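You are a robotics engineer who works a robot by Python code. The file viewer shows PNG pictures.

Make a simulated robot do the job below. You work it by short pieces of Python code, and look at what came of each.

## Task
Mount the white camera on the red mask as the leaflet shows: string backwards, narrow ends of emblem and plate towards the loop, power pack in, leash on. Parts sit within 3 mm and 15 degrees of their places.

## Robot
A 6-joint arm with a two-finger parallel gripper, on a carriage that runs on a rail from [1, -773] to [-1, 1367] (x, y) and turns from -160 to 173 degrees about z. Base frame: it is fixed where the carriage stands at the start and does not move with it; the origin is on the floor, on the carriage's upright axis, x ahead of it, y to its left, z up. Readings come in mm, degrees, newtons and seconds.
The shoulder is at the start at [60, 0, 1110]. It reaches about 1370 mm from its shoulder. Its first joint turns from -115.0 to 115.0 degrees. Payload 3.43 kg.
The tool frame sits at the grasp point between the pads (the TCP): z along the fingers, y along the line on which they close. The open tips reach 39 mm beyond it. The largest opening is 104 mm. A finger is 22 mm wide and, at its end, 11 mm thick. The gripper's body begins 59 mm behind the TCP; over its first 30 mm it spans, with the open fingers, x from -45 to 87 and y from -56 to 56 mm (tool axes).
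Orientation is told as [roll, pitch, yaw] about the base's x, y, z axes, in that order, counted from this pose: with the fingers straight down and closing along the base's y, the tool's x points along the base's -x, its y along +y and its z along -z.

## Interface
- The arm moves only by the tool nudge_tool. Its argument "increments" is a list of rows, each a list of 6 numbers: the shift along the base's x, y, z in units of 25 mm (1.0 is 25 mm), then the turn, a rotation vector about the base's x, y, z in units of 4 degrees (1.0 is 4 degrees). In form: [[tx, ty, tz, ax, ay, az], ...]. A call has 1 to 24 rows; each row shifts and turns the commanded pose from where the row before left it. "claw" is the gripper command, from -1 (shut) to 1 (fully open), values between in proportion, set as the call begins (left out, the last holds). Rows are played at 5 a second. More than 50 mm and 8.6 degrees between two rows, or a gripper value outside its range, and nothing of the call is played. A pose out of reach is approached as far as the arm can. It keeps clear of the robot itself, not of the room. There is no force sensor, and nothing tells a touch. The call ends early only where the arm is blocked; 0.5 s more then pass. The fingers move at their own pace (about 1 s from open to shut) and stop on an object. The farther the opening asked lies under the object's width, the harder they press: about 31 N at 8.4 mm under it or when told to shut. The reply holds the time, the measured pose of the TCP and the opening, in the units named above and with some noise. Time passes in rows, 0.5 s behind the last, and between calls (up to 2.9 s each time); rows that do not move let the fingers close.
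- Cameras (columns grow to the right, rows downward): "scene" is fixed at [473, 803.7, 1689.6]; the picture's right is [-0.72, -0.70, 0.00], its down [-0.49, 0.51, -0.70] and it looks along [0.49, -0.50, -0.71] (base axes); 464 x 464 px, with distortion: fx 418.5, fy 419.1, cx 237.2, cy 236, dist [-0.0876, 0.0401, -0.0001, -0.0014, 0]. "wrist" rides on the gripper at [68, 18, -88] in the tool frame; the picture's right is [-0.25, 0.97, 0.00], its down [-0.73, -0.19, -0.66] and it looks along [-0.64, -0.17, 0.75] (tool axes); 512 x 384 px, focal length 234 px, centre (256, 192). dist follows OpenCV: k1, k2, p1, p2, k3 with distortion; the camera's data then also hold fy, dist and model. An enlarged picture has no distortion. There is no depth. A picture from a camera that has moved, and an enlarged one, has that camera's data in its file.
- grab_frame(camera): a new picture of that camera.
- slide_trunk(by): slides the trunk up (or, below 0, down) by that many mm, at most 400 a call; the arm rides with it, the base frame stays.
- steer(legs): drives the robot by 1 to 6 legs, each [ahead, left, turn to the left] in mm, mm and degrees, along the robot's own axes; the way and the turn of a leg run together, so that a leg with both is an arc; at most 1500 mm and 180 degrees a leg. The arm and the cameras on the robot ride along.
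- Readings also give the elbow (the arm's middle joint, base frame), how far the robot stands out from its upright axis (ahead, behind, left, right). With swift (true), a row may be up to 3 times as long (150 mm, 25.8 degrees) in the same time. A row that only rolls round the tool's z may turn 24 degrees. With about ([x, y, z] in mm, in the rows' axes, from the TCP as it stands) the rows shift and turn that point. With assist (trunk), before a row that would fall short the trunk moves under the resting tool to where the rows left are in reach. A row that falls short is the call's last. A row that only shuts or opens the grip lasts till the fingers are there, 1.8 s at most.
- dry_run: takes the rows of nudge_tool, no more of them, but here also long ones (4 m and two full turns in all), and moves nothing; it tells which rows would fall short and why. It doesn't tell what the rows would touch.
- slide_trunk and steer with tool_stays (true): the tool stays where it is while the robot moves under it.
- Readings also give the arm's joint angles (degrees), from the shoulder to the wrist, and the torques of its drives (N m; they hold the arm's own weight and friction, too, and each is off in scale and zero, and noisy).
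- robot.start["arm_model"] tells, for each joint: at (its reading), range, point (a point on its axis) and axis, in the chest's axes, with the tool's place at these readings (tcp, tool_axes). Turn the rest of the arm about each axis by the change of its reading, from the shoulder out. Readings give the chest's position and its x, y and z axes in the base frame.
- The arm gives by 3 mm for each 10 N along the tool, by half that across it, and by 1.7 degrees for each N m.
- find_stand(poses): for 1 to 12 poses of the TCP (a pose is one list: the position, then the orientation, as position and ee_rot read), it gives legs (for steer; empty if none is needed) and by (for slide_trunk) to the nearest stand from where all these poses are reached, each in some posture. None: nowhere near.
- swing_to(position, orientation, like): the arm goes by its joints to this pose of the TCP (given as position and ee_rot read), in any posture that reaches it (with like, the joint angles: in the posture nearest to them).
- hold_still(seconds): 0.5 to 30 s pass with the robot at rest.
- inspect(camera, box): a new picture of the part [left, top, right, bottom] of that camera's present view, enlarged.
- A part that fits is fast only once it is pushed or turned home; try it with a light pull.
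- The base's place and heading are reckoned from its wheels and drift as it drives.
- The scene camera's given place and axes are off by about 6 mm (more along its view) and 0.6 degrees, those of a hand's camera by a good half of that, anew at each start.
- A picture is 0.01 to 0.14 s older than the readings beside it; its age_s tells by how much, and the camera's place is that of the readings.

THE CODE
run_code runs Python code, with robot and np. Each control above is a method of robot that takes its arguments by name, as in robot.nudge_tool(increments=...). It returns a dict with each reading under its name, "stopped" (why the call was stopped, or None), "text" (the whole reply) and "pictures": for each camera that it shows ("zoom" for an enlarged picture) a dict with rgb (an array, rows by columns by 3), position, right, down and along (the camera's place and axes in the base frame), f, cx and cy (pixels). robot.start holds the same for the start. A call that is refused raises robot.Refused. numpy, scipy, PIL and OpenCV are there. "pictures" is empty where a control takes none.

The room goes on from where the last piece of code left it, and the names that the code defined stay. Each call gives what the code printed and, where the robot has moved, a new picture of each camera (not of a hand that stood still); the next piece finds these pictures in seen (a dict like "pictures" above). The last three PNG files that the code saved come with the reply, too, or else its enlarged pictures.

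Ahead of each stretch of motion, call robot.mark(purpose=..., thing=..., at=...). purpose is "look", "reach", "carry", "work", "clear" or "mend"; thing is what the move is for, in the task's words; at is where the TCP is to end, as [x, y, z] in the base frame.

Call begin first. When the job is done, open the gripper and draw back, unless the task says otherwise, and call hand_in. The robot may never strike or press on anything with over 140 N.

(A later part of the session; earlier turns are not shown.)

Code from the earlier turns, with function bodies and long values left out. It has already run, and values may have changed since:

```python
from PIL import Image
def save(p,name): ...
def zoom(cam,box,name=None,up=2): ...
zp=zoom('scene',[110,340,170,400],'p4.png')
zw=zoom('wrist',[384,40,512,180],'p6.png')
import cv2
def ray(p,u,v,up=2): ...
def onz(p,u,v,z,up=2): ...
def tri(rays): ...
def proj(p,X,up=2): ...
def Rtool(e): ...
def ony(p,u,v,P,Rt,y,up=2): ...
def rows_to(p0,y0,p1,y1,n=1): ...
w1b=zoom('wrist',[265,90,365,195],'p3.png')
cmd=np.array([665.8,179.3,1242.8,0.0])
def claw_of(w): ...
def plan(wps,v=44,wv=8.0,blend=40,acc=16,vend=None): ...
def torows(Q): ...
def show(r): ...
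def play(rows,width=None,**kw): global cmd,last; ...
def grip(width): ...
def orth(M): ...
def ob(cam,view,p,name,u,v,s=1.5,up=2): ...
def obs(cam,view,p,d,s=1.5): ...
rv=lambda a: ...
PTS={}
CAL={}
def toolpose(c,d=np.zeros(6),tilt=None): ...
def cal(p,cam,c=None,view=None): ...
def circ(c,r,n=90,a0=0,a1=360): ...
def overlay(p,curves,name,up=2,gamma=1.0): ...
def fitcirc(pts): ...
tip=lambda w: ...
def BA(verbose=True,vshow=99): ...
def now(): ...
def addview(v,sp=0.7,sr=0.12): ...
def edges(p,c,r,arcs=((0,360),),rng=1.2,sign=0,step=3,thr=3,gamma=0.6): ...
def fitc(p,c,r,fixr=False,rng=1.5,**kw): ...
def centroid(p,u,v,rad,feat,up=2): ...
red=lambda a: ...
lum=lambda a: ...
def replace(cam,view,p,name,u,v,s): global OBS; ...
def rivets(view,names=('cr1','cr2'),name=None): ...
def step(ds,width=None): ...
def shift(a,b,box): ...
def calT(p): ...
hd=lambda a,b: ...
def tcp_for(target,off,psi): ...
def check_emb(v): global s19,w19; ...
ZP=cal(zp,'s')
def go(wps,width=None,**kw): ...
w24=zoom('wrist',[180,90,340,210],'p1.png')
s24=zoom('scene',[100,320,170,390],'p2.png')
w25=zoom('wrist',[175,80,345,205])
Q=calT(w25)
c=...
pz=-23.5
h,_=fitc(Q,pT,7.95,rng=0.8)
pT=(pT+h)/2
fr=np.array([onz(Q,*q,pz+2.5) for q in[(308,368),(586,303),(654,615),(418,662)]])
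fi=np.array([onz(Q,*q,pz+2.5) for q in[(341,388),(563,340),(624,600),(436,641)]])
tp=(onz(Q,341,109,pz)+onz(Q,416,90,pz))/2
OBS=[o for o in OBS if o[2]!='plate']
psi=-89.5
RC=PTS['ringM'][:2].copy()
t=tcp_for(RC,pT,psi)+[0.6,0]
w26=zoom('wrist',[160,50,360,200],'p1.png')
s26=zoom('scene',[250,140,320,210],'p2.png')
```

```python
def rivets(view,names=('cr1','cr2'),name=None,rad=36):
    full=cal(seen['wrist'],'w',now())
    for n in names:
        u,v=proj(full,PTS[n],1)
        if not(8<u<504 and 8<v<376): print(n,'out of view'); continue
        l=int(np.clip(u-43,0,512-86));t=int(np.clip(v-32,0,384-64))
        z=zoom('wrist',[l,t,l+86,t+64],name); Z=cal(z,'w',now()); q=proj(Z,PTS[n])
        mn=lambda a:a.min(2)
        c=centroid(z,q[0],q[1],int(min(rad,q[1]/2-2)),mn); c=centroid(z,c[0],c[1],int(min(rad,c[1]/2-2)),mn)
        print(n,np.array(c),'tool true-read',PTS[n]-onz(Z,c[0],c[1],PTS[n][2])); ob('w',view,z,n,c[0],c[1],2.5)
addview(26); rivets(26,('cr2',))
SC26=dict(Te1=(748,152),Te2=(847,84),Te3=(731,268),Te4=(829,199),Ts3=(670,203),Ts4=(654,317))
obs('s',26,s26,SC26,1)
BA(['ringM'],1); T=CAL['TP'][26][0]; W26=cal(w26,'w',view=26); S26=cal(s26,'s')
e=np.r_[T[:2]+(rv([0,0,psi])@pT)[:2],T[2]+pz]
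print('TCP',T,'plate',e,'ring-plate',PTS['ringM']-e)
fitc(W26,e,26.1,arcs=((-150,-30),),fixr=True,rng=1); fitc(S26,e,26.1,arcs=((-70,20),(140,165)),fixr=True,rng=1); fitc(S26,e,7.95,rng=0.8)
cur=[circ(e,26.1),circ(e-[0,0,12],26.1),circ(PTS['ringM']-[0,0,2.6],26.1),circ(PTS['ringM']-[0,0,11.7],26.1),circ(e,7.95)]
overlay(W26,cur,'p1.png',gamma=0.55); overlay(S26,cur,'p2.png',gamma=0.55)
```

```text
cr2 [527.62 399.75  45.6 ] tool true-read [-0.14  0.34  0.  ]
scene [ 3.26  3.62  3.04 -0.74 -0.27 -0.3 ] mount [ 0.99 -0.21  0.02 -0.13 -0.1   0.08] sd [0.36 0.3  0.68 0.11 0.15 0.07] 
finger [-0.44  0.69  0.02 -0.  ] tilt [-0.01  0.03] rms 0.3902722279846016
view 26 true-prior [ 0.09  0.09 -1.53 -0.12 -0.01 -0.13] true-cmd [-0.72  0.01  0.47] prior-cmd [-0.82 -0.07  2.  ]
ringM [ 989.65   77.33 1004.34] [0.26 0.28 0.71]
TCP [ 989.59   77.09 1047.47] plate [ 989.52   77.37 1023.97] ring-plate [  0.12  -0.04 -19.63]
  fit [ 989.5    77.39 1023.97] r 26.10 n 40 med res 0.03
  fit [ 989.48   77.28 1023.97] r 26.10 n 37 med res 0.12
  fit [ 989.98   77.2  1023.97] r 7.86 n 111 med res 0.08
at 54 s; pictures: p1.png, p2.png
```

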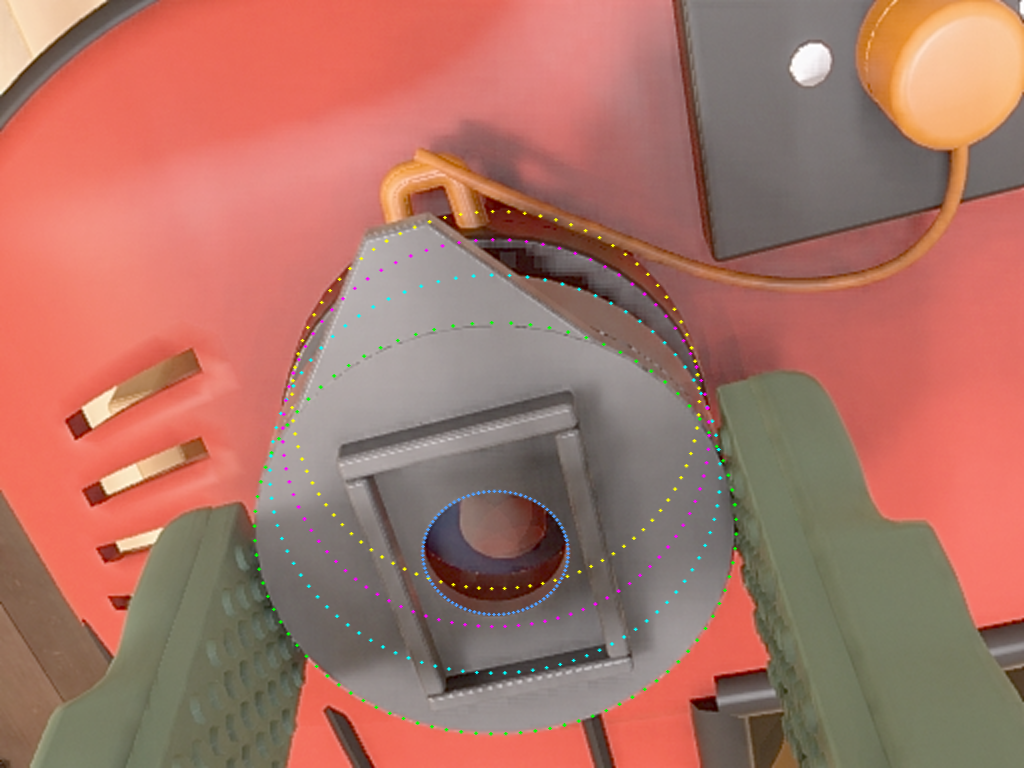

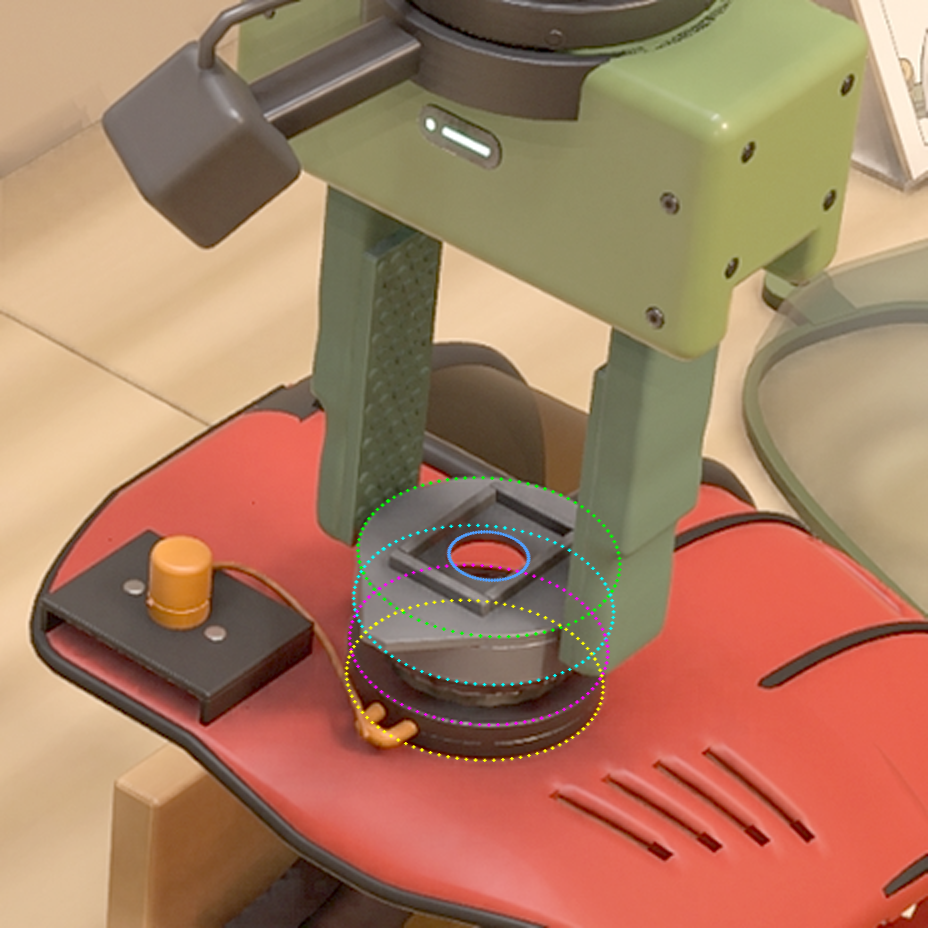

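```python
def check(v,sref,SCref,box,off,z_,sbox=[250,140,320,210],riv=('cr2',),target='ringM'):
    s=zoom('scene',sbox); addview(v); rivets(v,riv)
    sh=shift(sref,s,box); print('scene px',sh)
    obs('s',v,s,{k:np.array(q)+sh for k,q in SCref.items()},1)
    BA([],1); T=CAL['TP'][v][0]
    e=np.r_[T[:2]+(rv([0,0,cmd[3]])@np.r_[off[:2],0])[:2],T[2]+z_]
    print('TCP',T,'part',e,'target-part',PTS[target]-e); return s,e
r=step([(0.1,0,-2.5),(0,0,-2.5),(0,0,-2)])
s27,e=check(27,s26,SC26,(630,110,860,340),pT,pz); overlay(cal(s27,'s'),[],'p2.png',gamma=0.6)
```

```text
t 55.2 cmd [ 990.42   77.07 1040.    -89.5 ] meas-cmd [-0.62  0.93  1.7 ] rot [0.0, -0.2, -89.2] w 52.5 tq [0.28, -78.73, 0.32, -13.56, -0.1, 0.15, 0.19] stop None
cr2 [520.52 375.95  47.57] tool true-read [-0.14 -0.58  0.  ]
scene px [-5.28 28.19]
scene [ 3.36  3.7   3.12 -0.74 -0.26 -0.3 ] mount [ 0.98 -0.21  0.03 -0.13 -0.1   0.08] sd [0.36 0.3  0.68 0.11 0.15 0.07] 
finger [-0.44  0.68  0.02 -0.  ] tilt [-0.02  0.03] rms 0.3952458595238523
view 27 true-prior [-0.1  -0.47 -0.2  -0.05  0.02 -0.1 ] true-cmd [-0.72  0.45  1.5 ] prior-cmd [-0.62  0.93  1.7 ]
TCP [ 989.7    77.53 1041.5 ] part [ 989.63   77.81 1018.  ] target-part [  0.03  -0.44 -13.64]
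at 55 s; pictures: scene, wrist, p2.png
```

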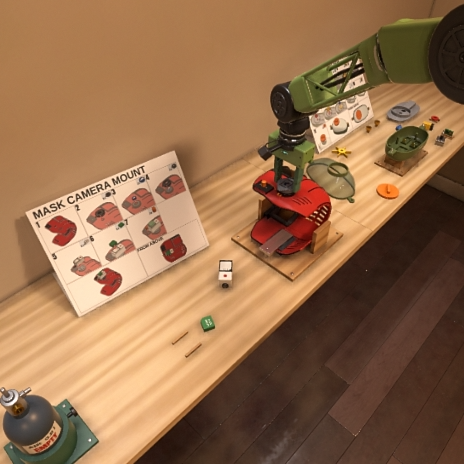

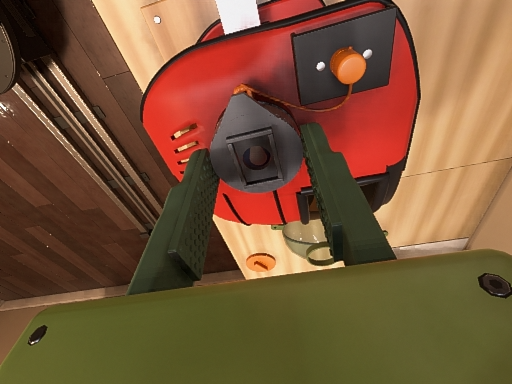

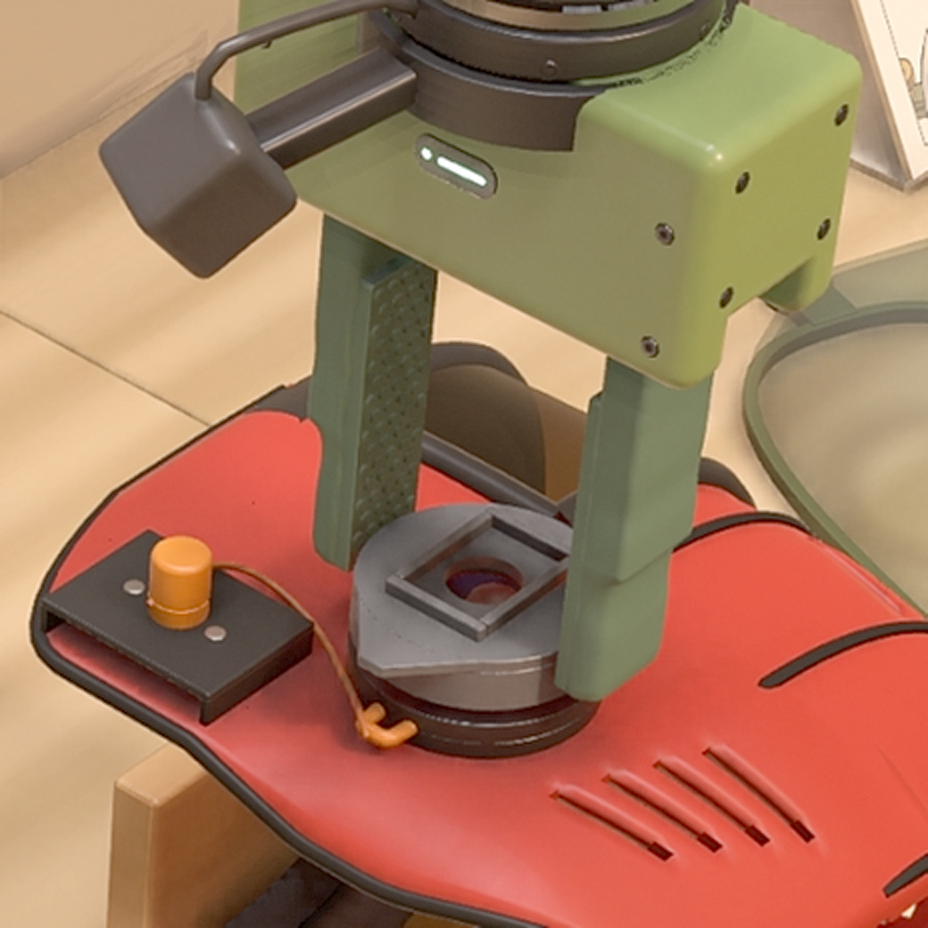

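```python
r=step([(0,-0.4,-0.8),(0,0,-1.7),(0,0,-2)])
s28,e=check(28,s26,SC26,(630,110,860,340),pT,pz); overlay(cal(s28,'s'),[],'p2.png',gamma=0.6)
```

```text
t 55.9 cmd [ 990.42   76.67 1035.5   -89.5 ] meas-cmd [-1.12  0.63  2.3 ] rot [0.1, -0.3, -89.2] w 52.5 tq [-0.28, -75.07, 0.28, -11.54, -0.03, 0.43, 0.29] stop None
cr2 [518.97 400.92  47.43] tool true-read [-0.17  0.32  0.  ]
scene px [-5.28 47.57]
scene [ 3.4   3.78  3.27 -0.74 -0.25 -0.3 ] mount [ 0.99 -0.2   0.03 -0.13 -0.1   0.08] sd [0.35 0.3  0.68 0.11 0.15 0.07] 
finger [-0.44  0.69  0.03 -0.  ] tilt [-0.02  0.03] rms 0.4032569897654454
view 28 true-prior [-0.12  0.28 -0.21 -0.01  0.02 -0.07] true-cmd [-1.24  0.91  2.09] prior-cmd [-1.12  0.63  2.3 ]
TCP [ 989.18   77.58 1037.59] part [ 989.1    77.86 1014.09] target-part [ 0.57 -0.5  -9.69]
at 56 s; pictures: scene, wrist, p2.png
```

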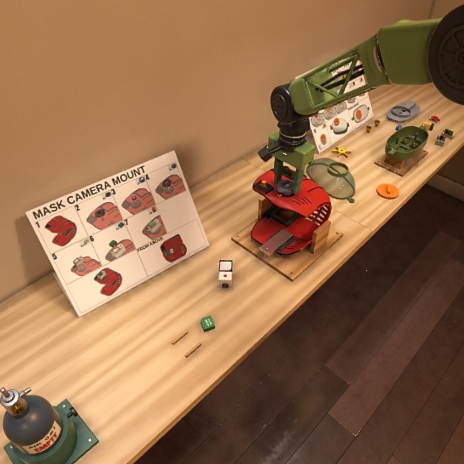

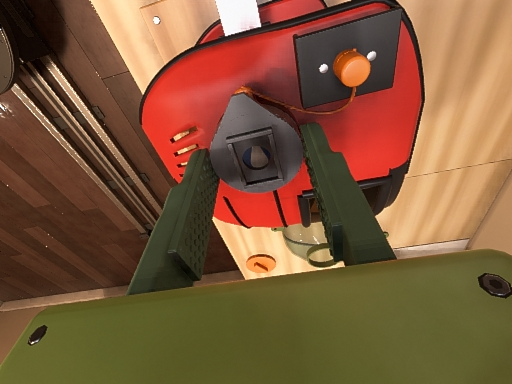

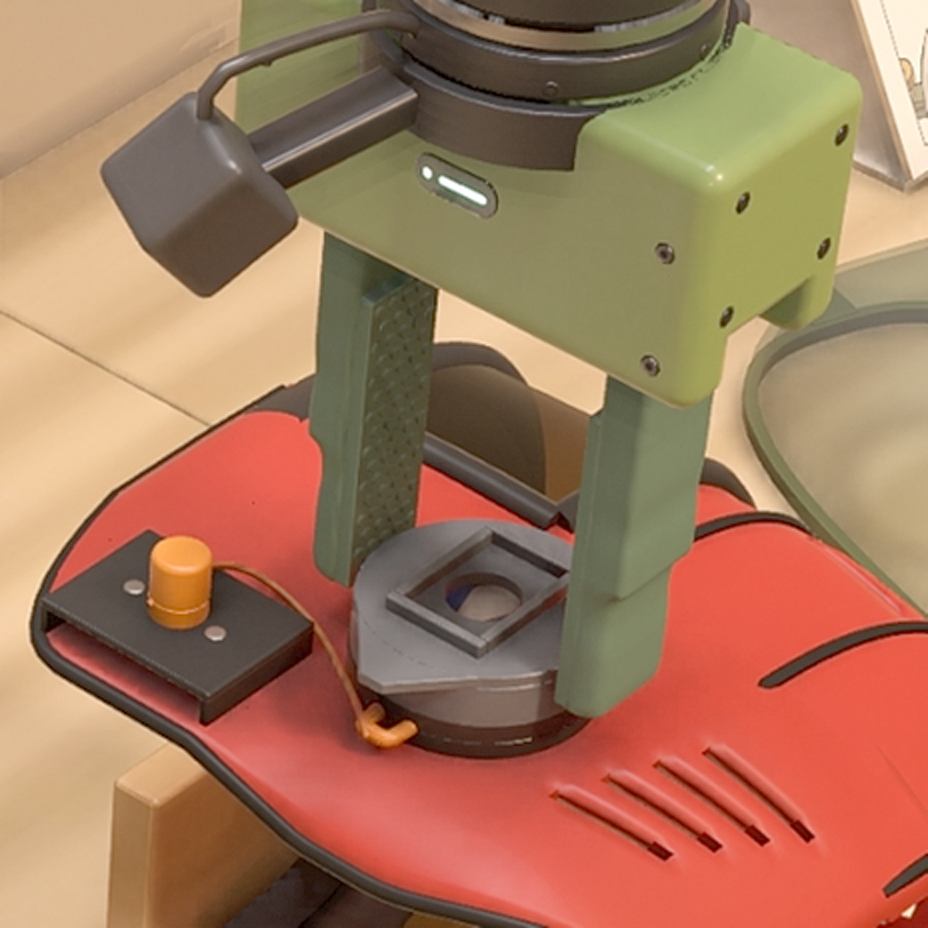

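```python
robot.mark(purpose='work',thing='plate',at=[990.8,76.3,1032])
r=step([(0.4,-0.4,-1.7),(0,0,-1.8)])
s29,e=check(29,s26,SC26,(630,110,860,340),pT,pz)
w29=zoom('wrist',[160,50,360,200])
robot.mark(purpose='work',thing='plate',at=[990.8,76.3,1038.6])
r=step([(0,0,3.3),(0,0,3.3)])
s30,e=check(30,s26,SC26,(630,110,860,340),pT,pz); overlay(cal(s30,'s'),[],'p2.png',gamma=0.6)
print('plate px',shift(s29,s30,(380,540,540,700)))
```

```text
t 56.5 cmd [ 990.82   76.27 1032.    -89.5 ] meas-cmd [-1.12  0.13  5.4 ] rot [0.2, -0.2, -89.3] w 52.5 tq [1.83, -65.71, 0.43, -7.47, -0.35, 0.36, 0.25] stop None
cr2 [513.16 401.25  47.63] tool true-read [0.15 0.54 0.  ]
scene px [-5.02 45.41]
scene [ 3.49  3.77  3.43 -0.74 -0.25 -0.31] mount [ 0.99 -0.18  0.02 -0.12 -0.1   0.08] sd [0.35 0.3  0.68 0.11 0.15 0.07] 
finger [-0.44  0.69  0.03 -0.  ] tilt [-0.02  0.04] rms 0.40639399815051974
view 29 true-prior [ 0.06  0.52  0.11  0.04 -0.03 -0.01] true-cmd [-1.06  0.65  5.51] prior-cmd [-1.12  0.13  5.4 ]
TCP [ 989.76   76.92 1037.51] part [ 989.69   77.2  1014.01] target-part [-0.02  0.13 -9.62]
t 57.1 cmd [ 990.82   76.27 1038.6   -89.5 ] meas-cmd [-0.92  0.13 -1.2 ] rot [0.0, 0.0, -89.3] w 52.5 tq [3.48, -81.72, -0.01, -14.66, -0.67, -0.28, 0.24] stop None
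cr2 [524.26 401.6   47.43] tool true-read [-0.04  0.51  0.  ]
scene px [-6.52 42.99]
scene [ 3.48  3.73  3.5  -0.73 -0.25 -0.31] mount [ 1.   -0.17  0.01 -0.12 -0.1   0.08] sd [0.35 0.3  0.68 0.11 0.15 0.07] 
finger [-0.44  0.69  0.03 -0.  ] tilt [-0.02  0.04] rms 0.40749530528032624
view 30 true-prior [-0.04  0.58  0.42  0.01  0.08 -0.01] true-cmd [-0.96  0.71 -0.78] prior-cmd [-0.92  0.13 -1.2 ]
TCP [ 989.86   76.98 1037.82] part [ 989.79   77.26 1014.32] target-part [-0.11  0.04 -9.95]
plate px [-0.43 -0.49]
at 57 s; pictures: scene, wrist, p2.png
```

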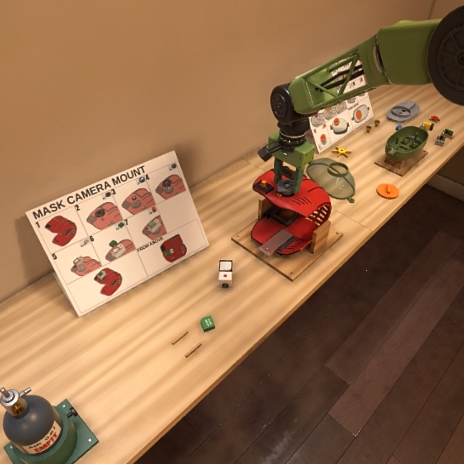

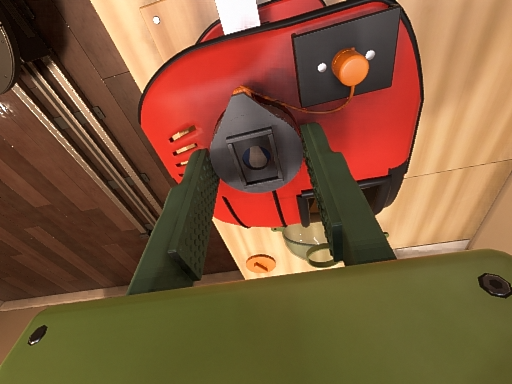

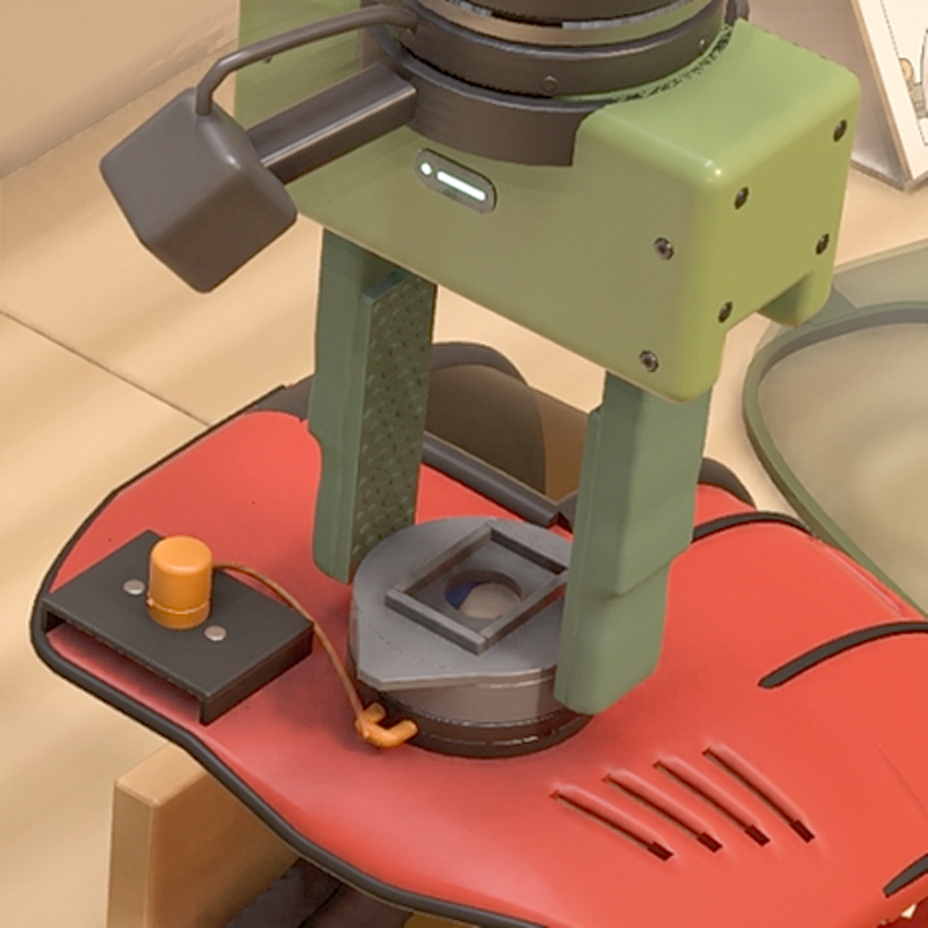

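```python
robot.mark(purpose='clear',thing='plate',at=[990.8,76.3,1038.6])
grip(60)
lf=zoom('scene',[152,226,196,270],'p1.png')
zc2=zoom('scene',[206,253,246,293]); overlay(cal(zc2,'s'),[],'p2.png',gamma=0.6)
w31=zoom('wrist',[180,80,340,200],'p3.png')
```

```text
t 57.7 cmd [ 990.82   76.27 1038.6   -89.5 ] meas-cmd [ 0.78 -0.77  0.6 ] rot [0.0, 0.0, -89.3] w 60.6 tq [0.11, -78.72, 0.52, -13.19, -0.09, 0.08, 0.28] stop None
at 58 s; pictures: scene, wrist, p1.png, p2.png, p3.png
```

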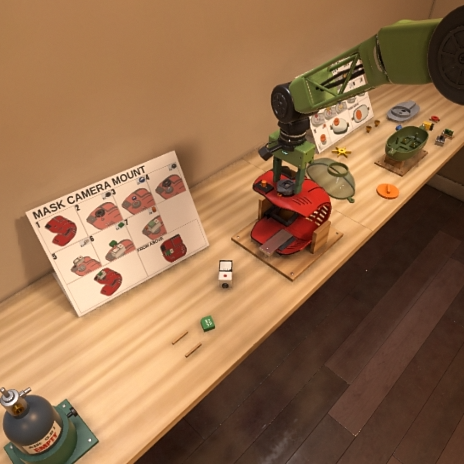

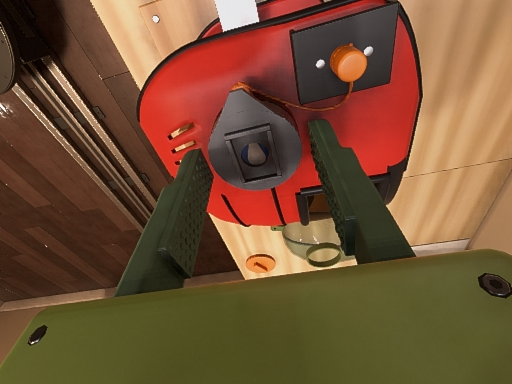

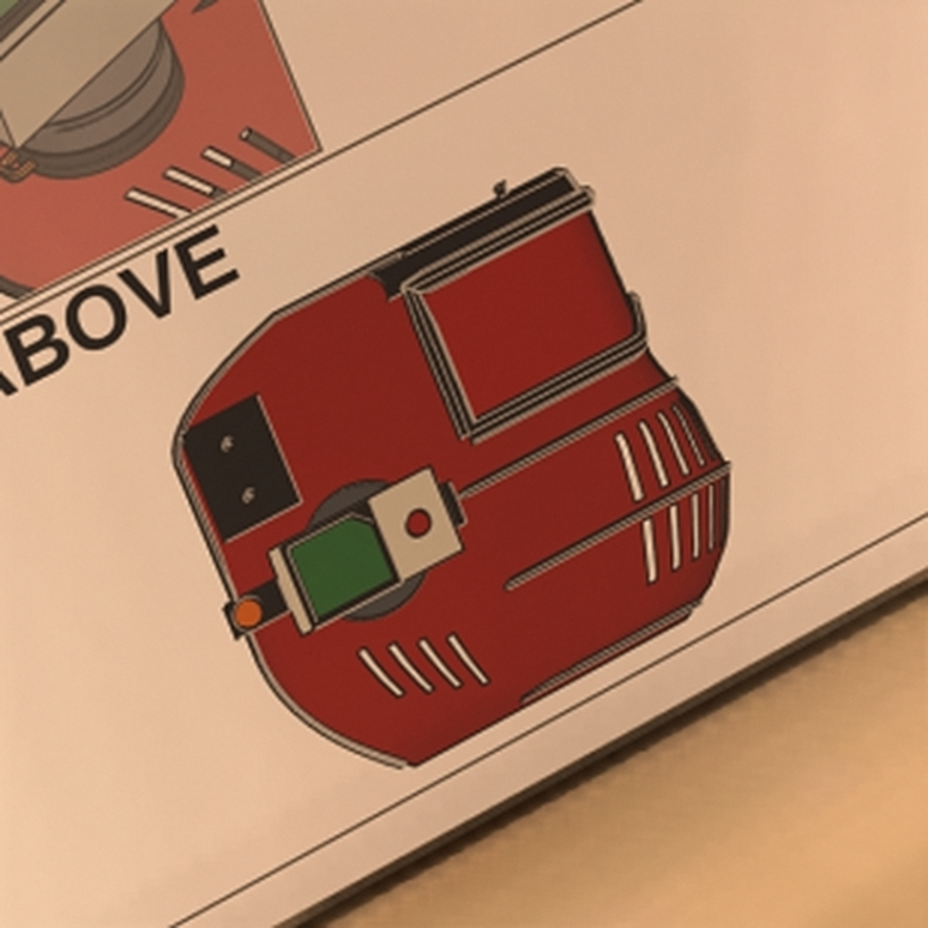

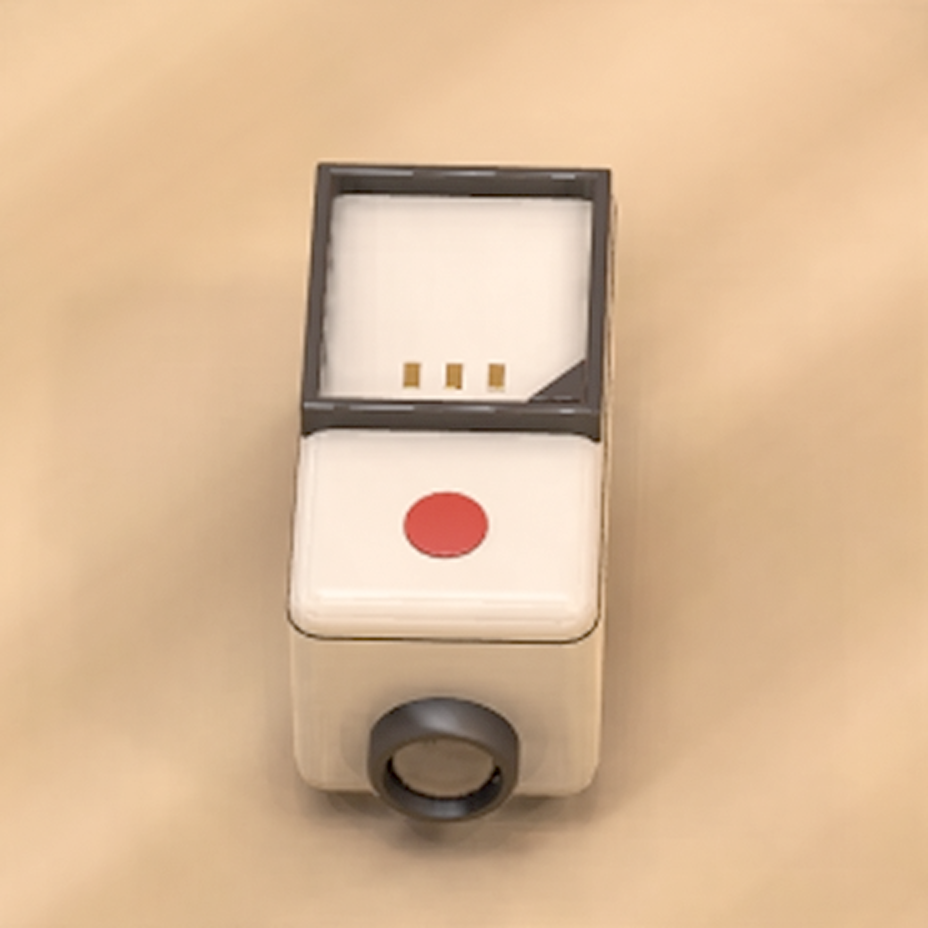

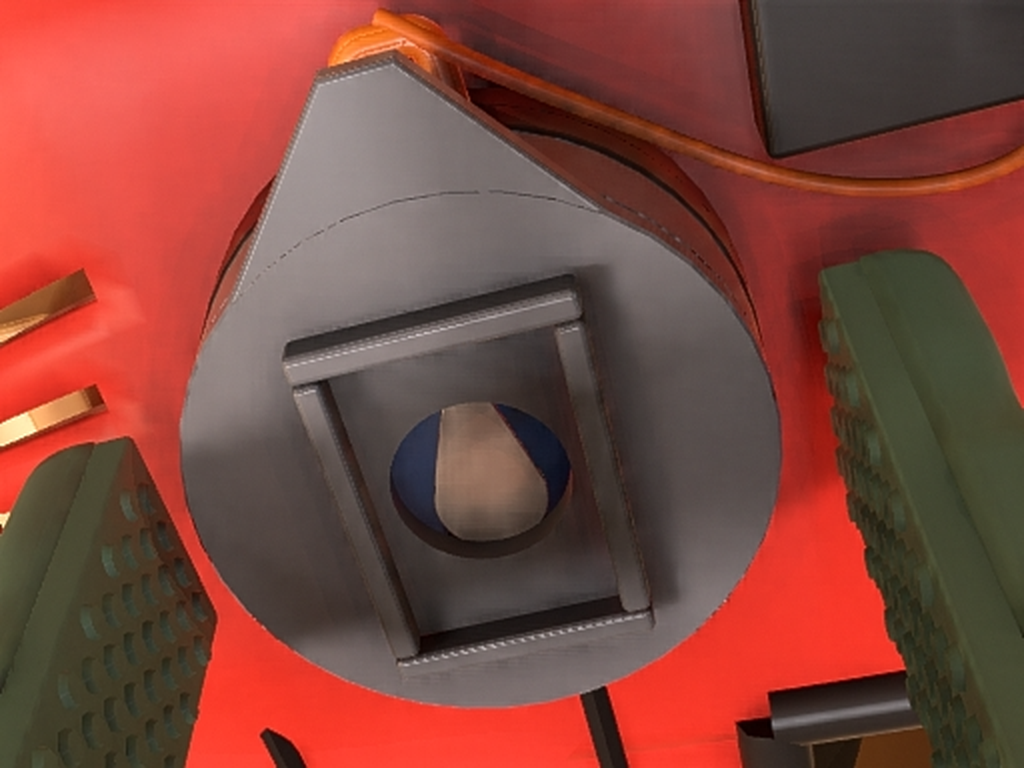

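```python
SF=cal(zoom('scene',[20,140,220,330]),'s')
cs=[ray(SF,*q,1)[1] for q in[(15,179),(360,40),(439,257),(139,417)]]  # TL,TR,BR,BL
A=np.stack([cs[0],-cs[1],cs[2]],1); k=np.linalg.solve(A,cs[3]); 
Pq=np.array([cs[0]*k[0],cs[1]*k[1],cs[2]*k[2],cs[3]]); sc=(783-CAL['S'][0][2])/Pq[3][2]; Pq=Pq*sc+CAL['S'][0]; print(Pq)
ex=Pq[2]-Pq[3]; ey=Pq[0]-Pq[3]; print(np.linalg.norm(ex),np.linalg.norm(ey),np.degrees(np.arccos(ex@ey/np.linalg.norm(ex)/np.linalg.norm(ey))))
ex/=np.linalg.norm(ex); ey/=np.linalg.norm(ey); nrm=np.cross(ex,ey)
LF=cal(lf,'s'); o,d=ray(LF,340,540); c0=o+d*((Pq[3]-o)@nrm)/(d@nrm)
g=np.arange(1000)*0.06-30; X=c0+g[None,:,None]*ex-g[:,None,None]*ey; q=proj(LF,X,1).astype(np.float32)
im=cv2.remap(np.asarray(lf['rgb'],np.uint8),q[...,0],q[...,1],cv2.INTER_CUBIC); Image.fromarray((255*(im/255.)**0.6).astype(np.uint8)).save('p1.png')
ZC2=cal(zc2,'s'); W1B=cal(w1b,'w',view=1); ZW=cal(zw,'w',view=0)
bay=np.array([onz(ZC2,*q,824.3) for q in[(318,162),(611,169),(601,410),(302,402)]]); print(bay,hd(bay[0],bay[3]),hd(bay[1],bay[2]),hd(bay[0],bay[1])-90, np.linalg.norm(bay-np.roll(bay,1,0),axis=1))
print('pin',tri([ray(W1B,479,673),ray(ZW,593,647)]),PTS['button'],PTS['bayFR'],PTS['bayRR'])
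```

```text
[[1347.77  622.17 1043.28]
 [1279.59  215.34 1052.87]
 [1135.45  234.93  792.59]
 [1203.62  641.77  783.  ]]
412.6185054476391 298.1680776500891 89.70096547743162
[[1051.71  271.34  824.3 ]
 [1025.54  247.55  824.3 ]
 [ 999.74  275.69  824.3 ]
 [1025.9   299.32  824.3 ]] 132.68436741800093 132.52156023741443 -227.72731253123777 [38.07 35.36 38.18 35.25]
pin (array([1054.28,  243.71,  793.03]), [0.22723046620648937, 0.2272304662064468]) [1002.67  298.79  820.85] [1025.32  299.99  824.57] [1051.78  271.38  824.17]
at 58 s; pictures: p1.png
```

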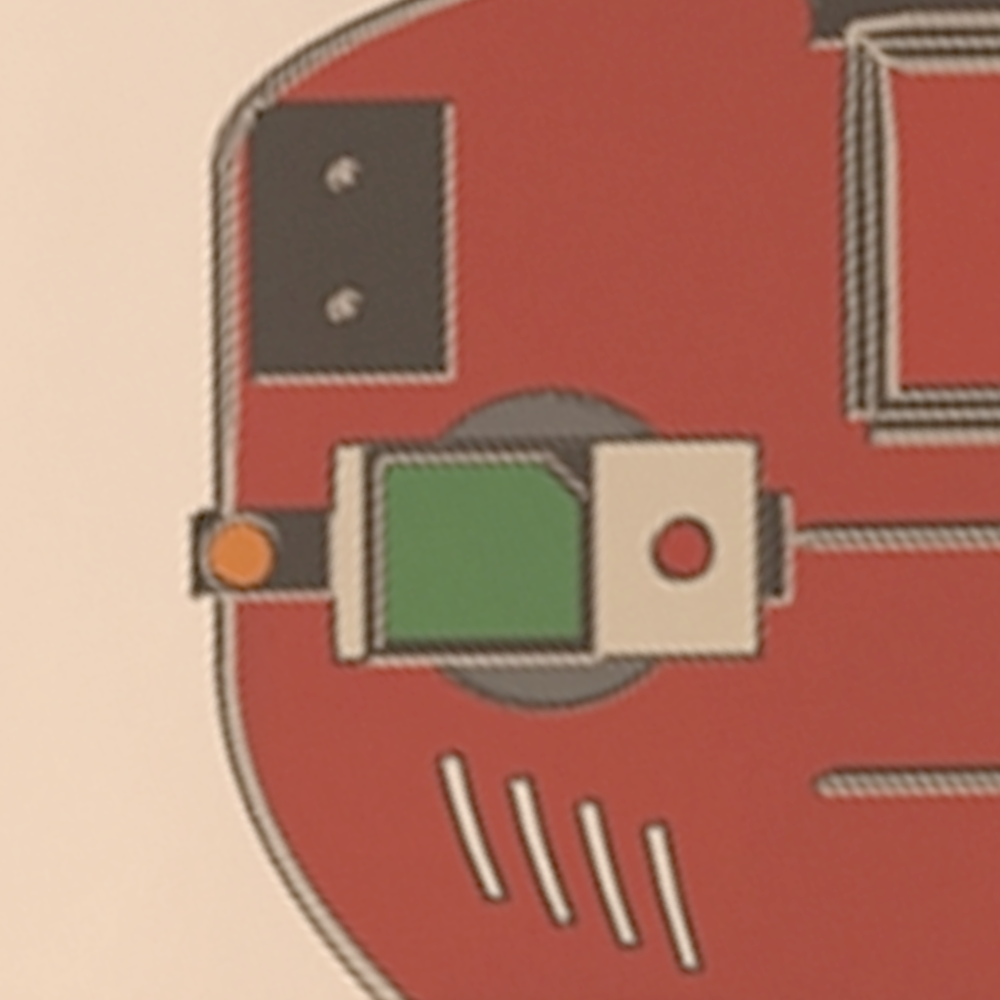

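```python
W31=cal(w31,'w',now()); c,_=fitc(W31,[989.7,77.3,1014.2],26.1,arcs=((-170,-10),),fixr=True,rng=2.5)
fi=np.array([onz(W31,*q,1016.9) for q in[(317,383),(556,326),(623,611),(419,655)]])-c; fo=np.array([onz(W31,*q,1016.9) for q in[(283,359),(581,289),(653,624),(399,673)]])-c
print(fi,fo,hd(fo[3],fo[0]),hd(fo[2],fo[1]),hd(fo[0],fo[1])+90,hd(fi[3],fi[0]),hd(fi[2],fi[1]))
robot.mark(purpose='reach',thing='white camera',at=[1018.3,281.8,823])
r=go([[990.8,76.3,1080,-89.5],[1018.3,240,1070,-65],[1018.3,281.8,930,-47.5],[1018.3,281.8,823,-47.5]],width=52,vend=11,blend=[25,70,50])
w32=zoom('wrist',[150,50,370,260],'p1.png')
s32=zoom('scene',[190,225,260,295],'p2.png')
```

```text
fit [ 990.96   76.9  1014.2 ] r 26.10 n 54 med res 0.06
[[-10.23  14.18   2.7 ]
 [  9.73  14.38   2.7 ]
 [  9.69 -14.75   2.7 ]
 [ -9.87 -15.21   2.7 ]] [[-12.21  16.89   2.7 ]
 [ 12.28  16.96   2.7 ]
 [ 12.1  -16.9    2.7 ]
 [-12.3  -16.86   2.7 ]] 89.83974298763353 89.69710535886148 90.15735415417163 90.7052475473985 89.91961592053885
13 rows False
t 60.8 cmd [1018.3  281.8  823.   -47.5] meas-cmd [-1.9  2.8  1.6] rot [-0.2, -0.2, -47.1] w 52.3 tq [-0.53, -82.96, 0.08, -10.92, 0.02, -0.01, 0.24] stop None
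at 61 s; pictures: scene, wrist, p1.png, p2.png
```

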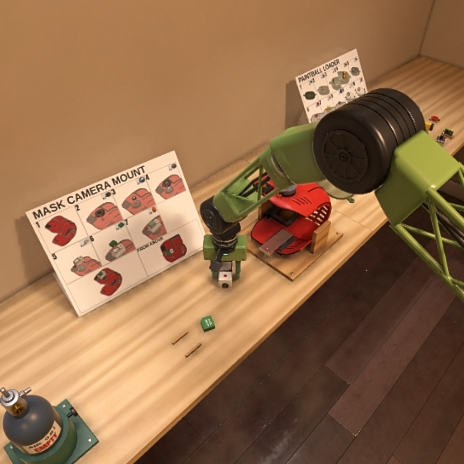

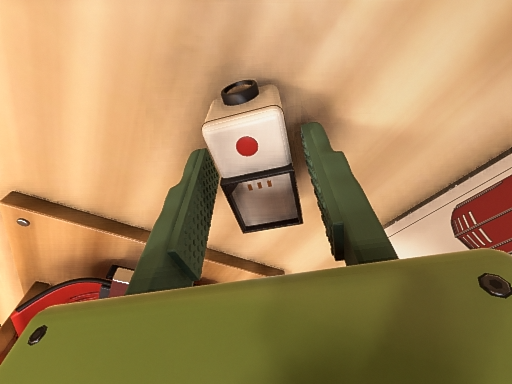

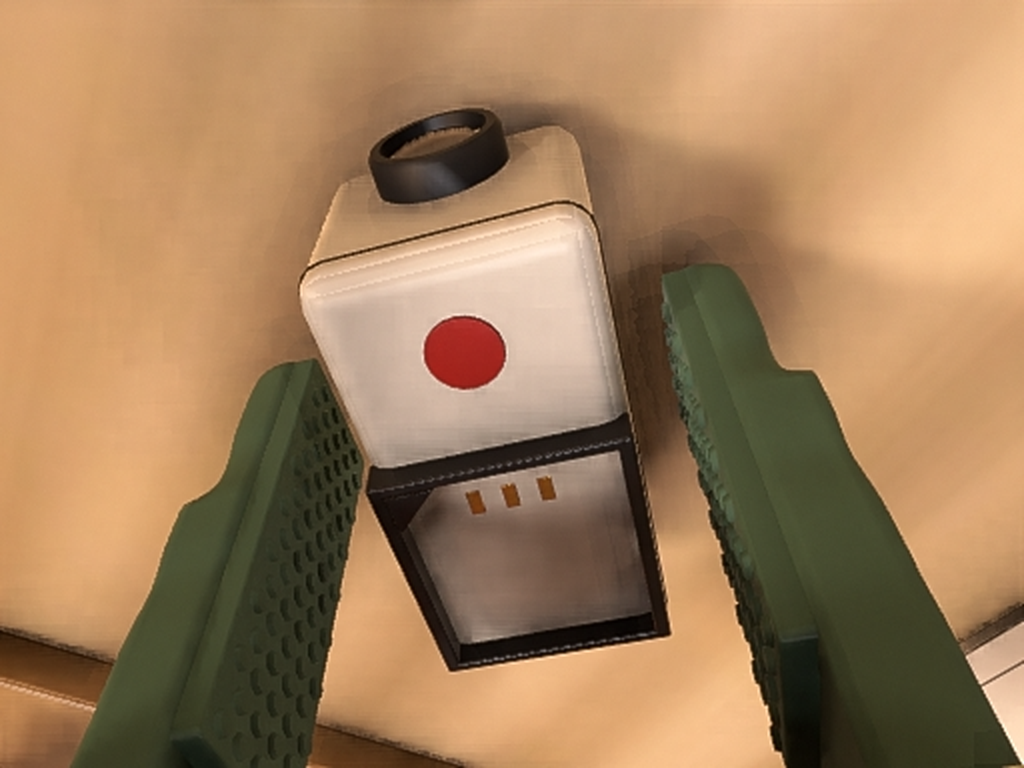

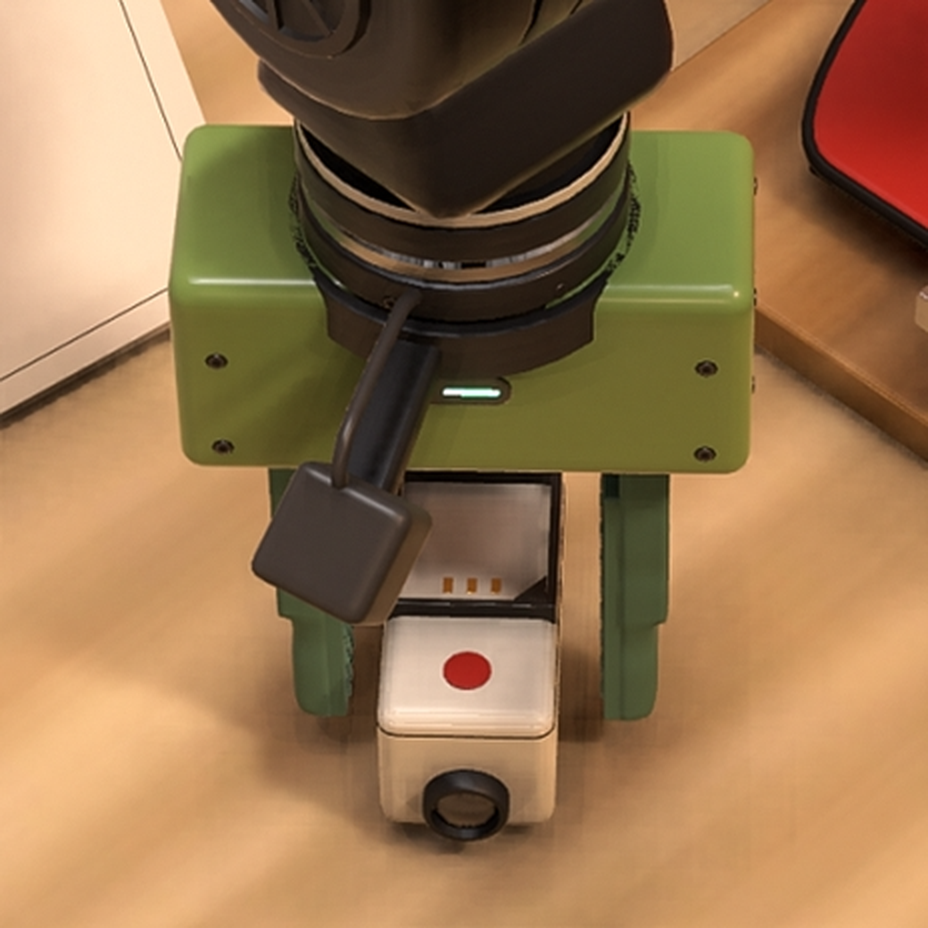

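```python
addview(32,1.0,0.2)
q=centroid(w32,465,352,28,red); ob('w',32,w32,'button',q[0],q[1],1)
obs('w',32,w32,dict(bayFL=(366,493),bayFR=(634,437),bayRR=(670,636),bayRL=(451,672),ct1=(476,502),ct2=(511,495),ct3=(546,488)),1.5)
obs('s',None,zc2,dict(ct1=(496,375),ct2=(454,375),ct3=(411,375)),1.5)
obs('s',32,s32,dict(Ts1=(216,361),Ts2=(222,447),Ts3=(706,369),Ts4=(704,453)),1)
BA(['button','bayFL','bayFR','bayRR','bayRL','ct2'],1); T=CAL['TP'][32][0]; print(T)
robot.mark(purpose='reach',thing='white camera',at=[1018.3,281.8,823])
grip(26)
w33=zoom('wrist',[150,50,370,260],'p1.png'); Q=calT(w33)
bz=PTS['button'][2]-T[2]; rz=np.mean([PTS[k][2] for k in('bayFL','bayFR','bayRR','bayRL')])-T[2]; print(bz,rz)
q=centroid(w33,465,352,30,red); bT=onz(Q,q[0],q[1],bz); print('button in hand',bT)
```

```text
scene [ 3.45  3.58  3.68 -0.72 -0.25 -0.31] mount [ 1.01 -0.2   0.   -0.13 -0.09  0.08] sd [0.35 0.3  0.68 0.11 0.15 0.07] 
finger [-0.44  0.69  0.03 -0.  ] tilt [-0.03  0.04] rms 0.40898928057448675
view 32 true-prior [-0.53 -1.06 -0.68 -0.29 -0.06 -0.02] true-cmd [-2.43  1.74  0.92] prior-cmd [-1.9  2.8  1.6]
bayFL [999.81 275.54 823.85] [0.55 0.88 1.33]
bayFR [1025.61  300.04  824.37] [0.49 0.41 0.89]
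bayRL [1026.28  246.86  823.56] [0.79 1.13 1.41]
bayRR [1051.81  271.45  824.23] [0.58 0.49 0.9 ]
button [1002.43  299.    821.05] [0.39 0.36 0.82]
ct2 [1018.34  281.73  820.5 ] [0.84 0.96 1.59]
[1015.87  283.54  823.92]
t 61.5 cmd [1018.3  281.8  823.   -47.5] meas-cmd [-1.7  2.8  1.5] rot [-0.2, -0.2, -47.1] w 36.2 tq [-0.36, -83.12, 0.01, -10.67, -0.05, 0.07, 0.28] stop None
-2.861427148995176 0.08702004587473766
button in hand [-20.54  -0.08  -2.86]
at 62 s; pictures: scene, wrist, p1.png
```

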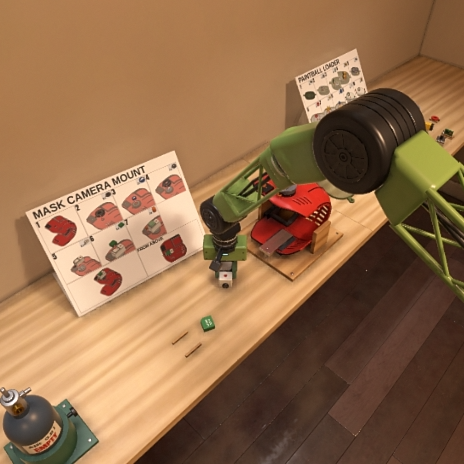

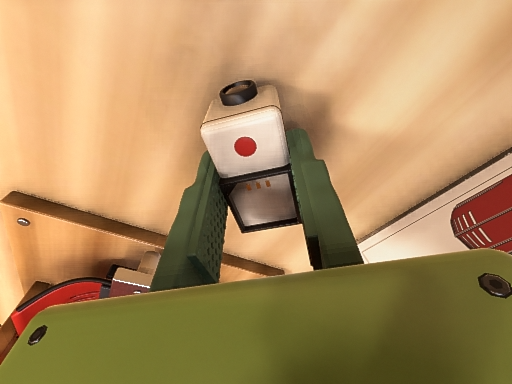

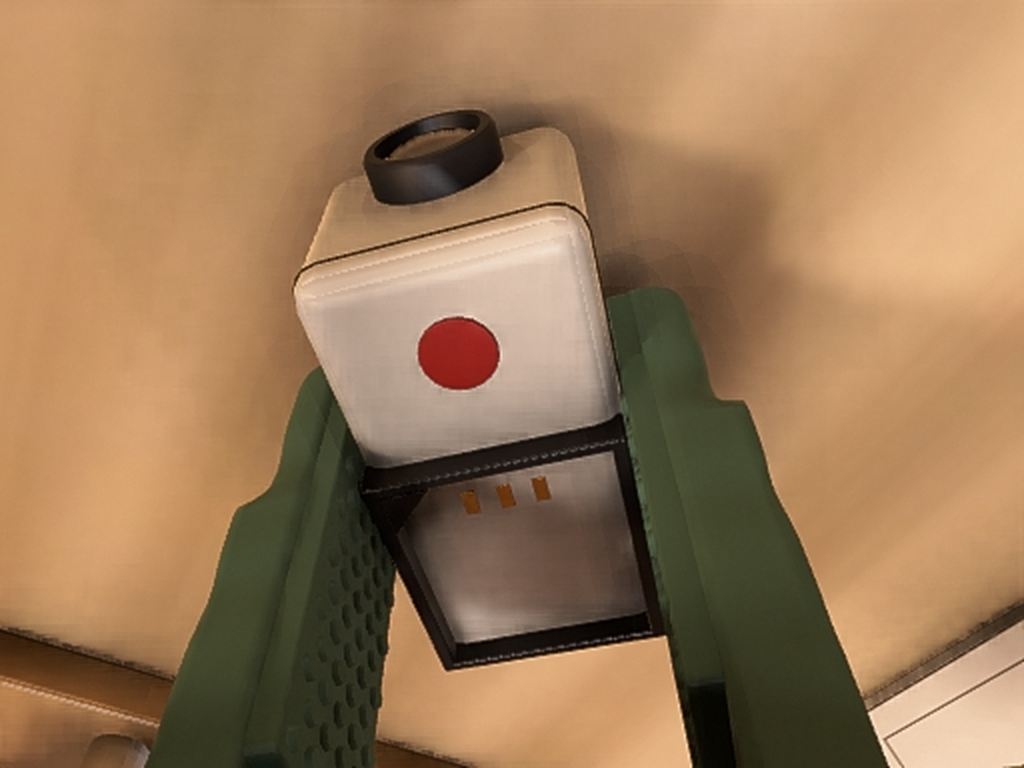

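```python
bayT=np.array([onz(Q,*q,rz+0.1) for q in[(360,494),(629,438),(666,636),(447,672)]]); print(bayT, hd(bayT[3],bayT[0]),hd(bayT[2],bayT[1]),hd(bayT[0],bayT[1])+90,hd(bayT[3],bayT[2])+90)
print('front seam',onz(Q,430,232,bz-4.5),onz(Q,430,232,bz-3.5))
cT=np.array([bT[0]+22.5,-0.08,0]); psi=90.0
t=tcp_for(RC,cT,psi)+[0.8,-0.3]; print(t)
robot.mark(purpose='carry',thing='white camera',at=[float(t[0]),float(t[1]),1064])
r=go([[1018.3,281.8,900,-47.5],[1010,255,1105,30],[*t,1105,psi],[*t,1064,psi]],vend=9,blend=[50,75,30])
w34=zoom('wrist',[110,20,400,260],'p1.png')
s34=zoom('scene',[250,135,325,210],'p2.png')
```

```text
[[ -5.26 -17.94   0.19]
 [ -5.25  17.82   0.19]
 [ 33.3   17.5    0.19]
 [ 33.09 -17.63   0.19]] -179.52580209295226 179.52977575573615 179.9859370209864 179.66513533185713
front seam [-33.9    0.4   -7.36] [-34.29   0.59  -6.36]
[990.36  75.1 ]
22 rows False
t 66.5 cmd [ 990.36   75.1  1064.     90.  ] meas-cmd [ 0.24  0.6  -1.1 ] rot [-0.1, -0.1, 90.4] w 36.2 tq [0.09, -78.66, 0.34, -13.82, -0.16, 0.09, 0.3] stop None
at 66 s; pictures: scene, wrist, p1.png, p2.png
```

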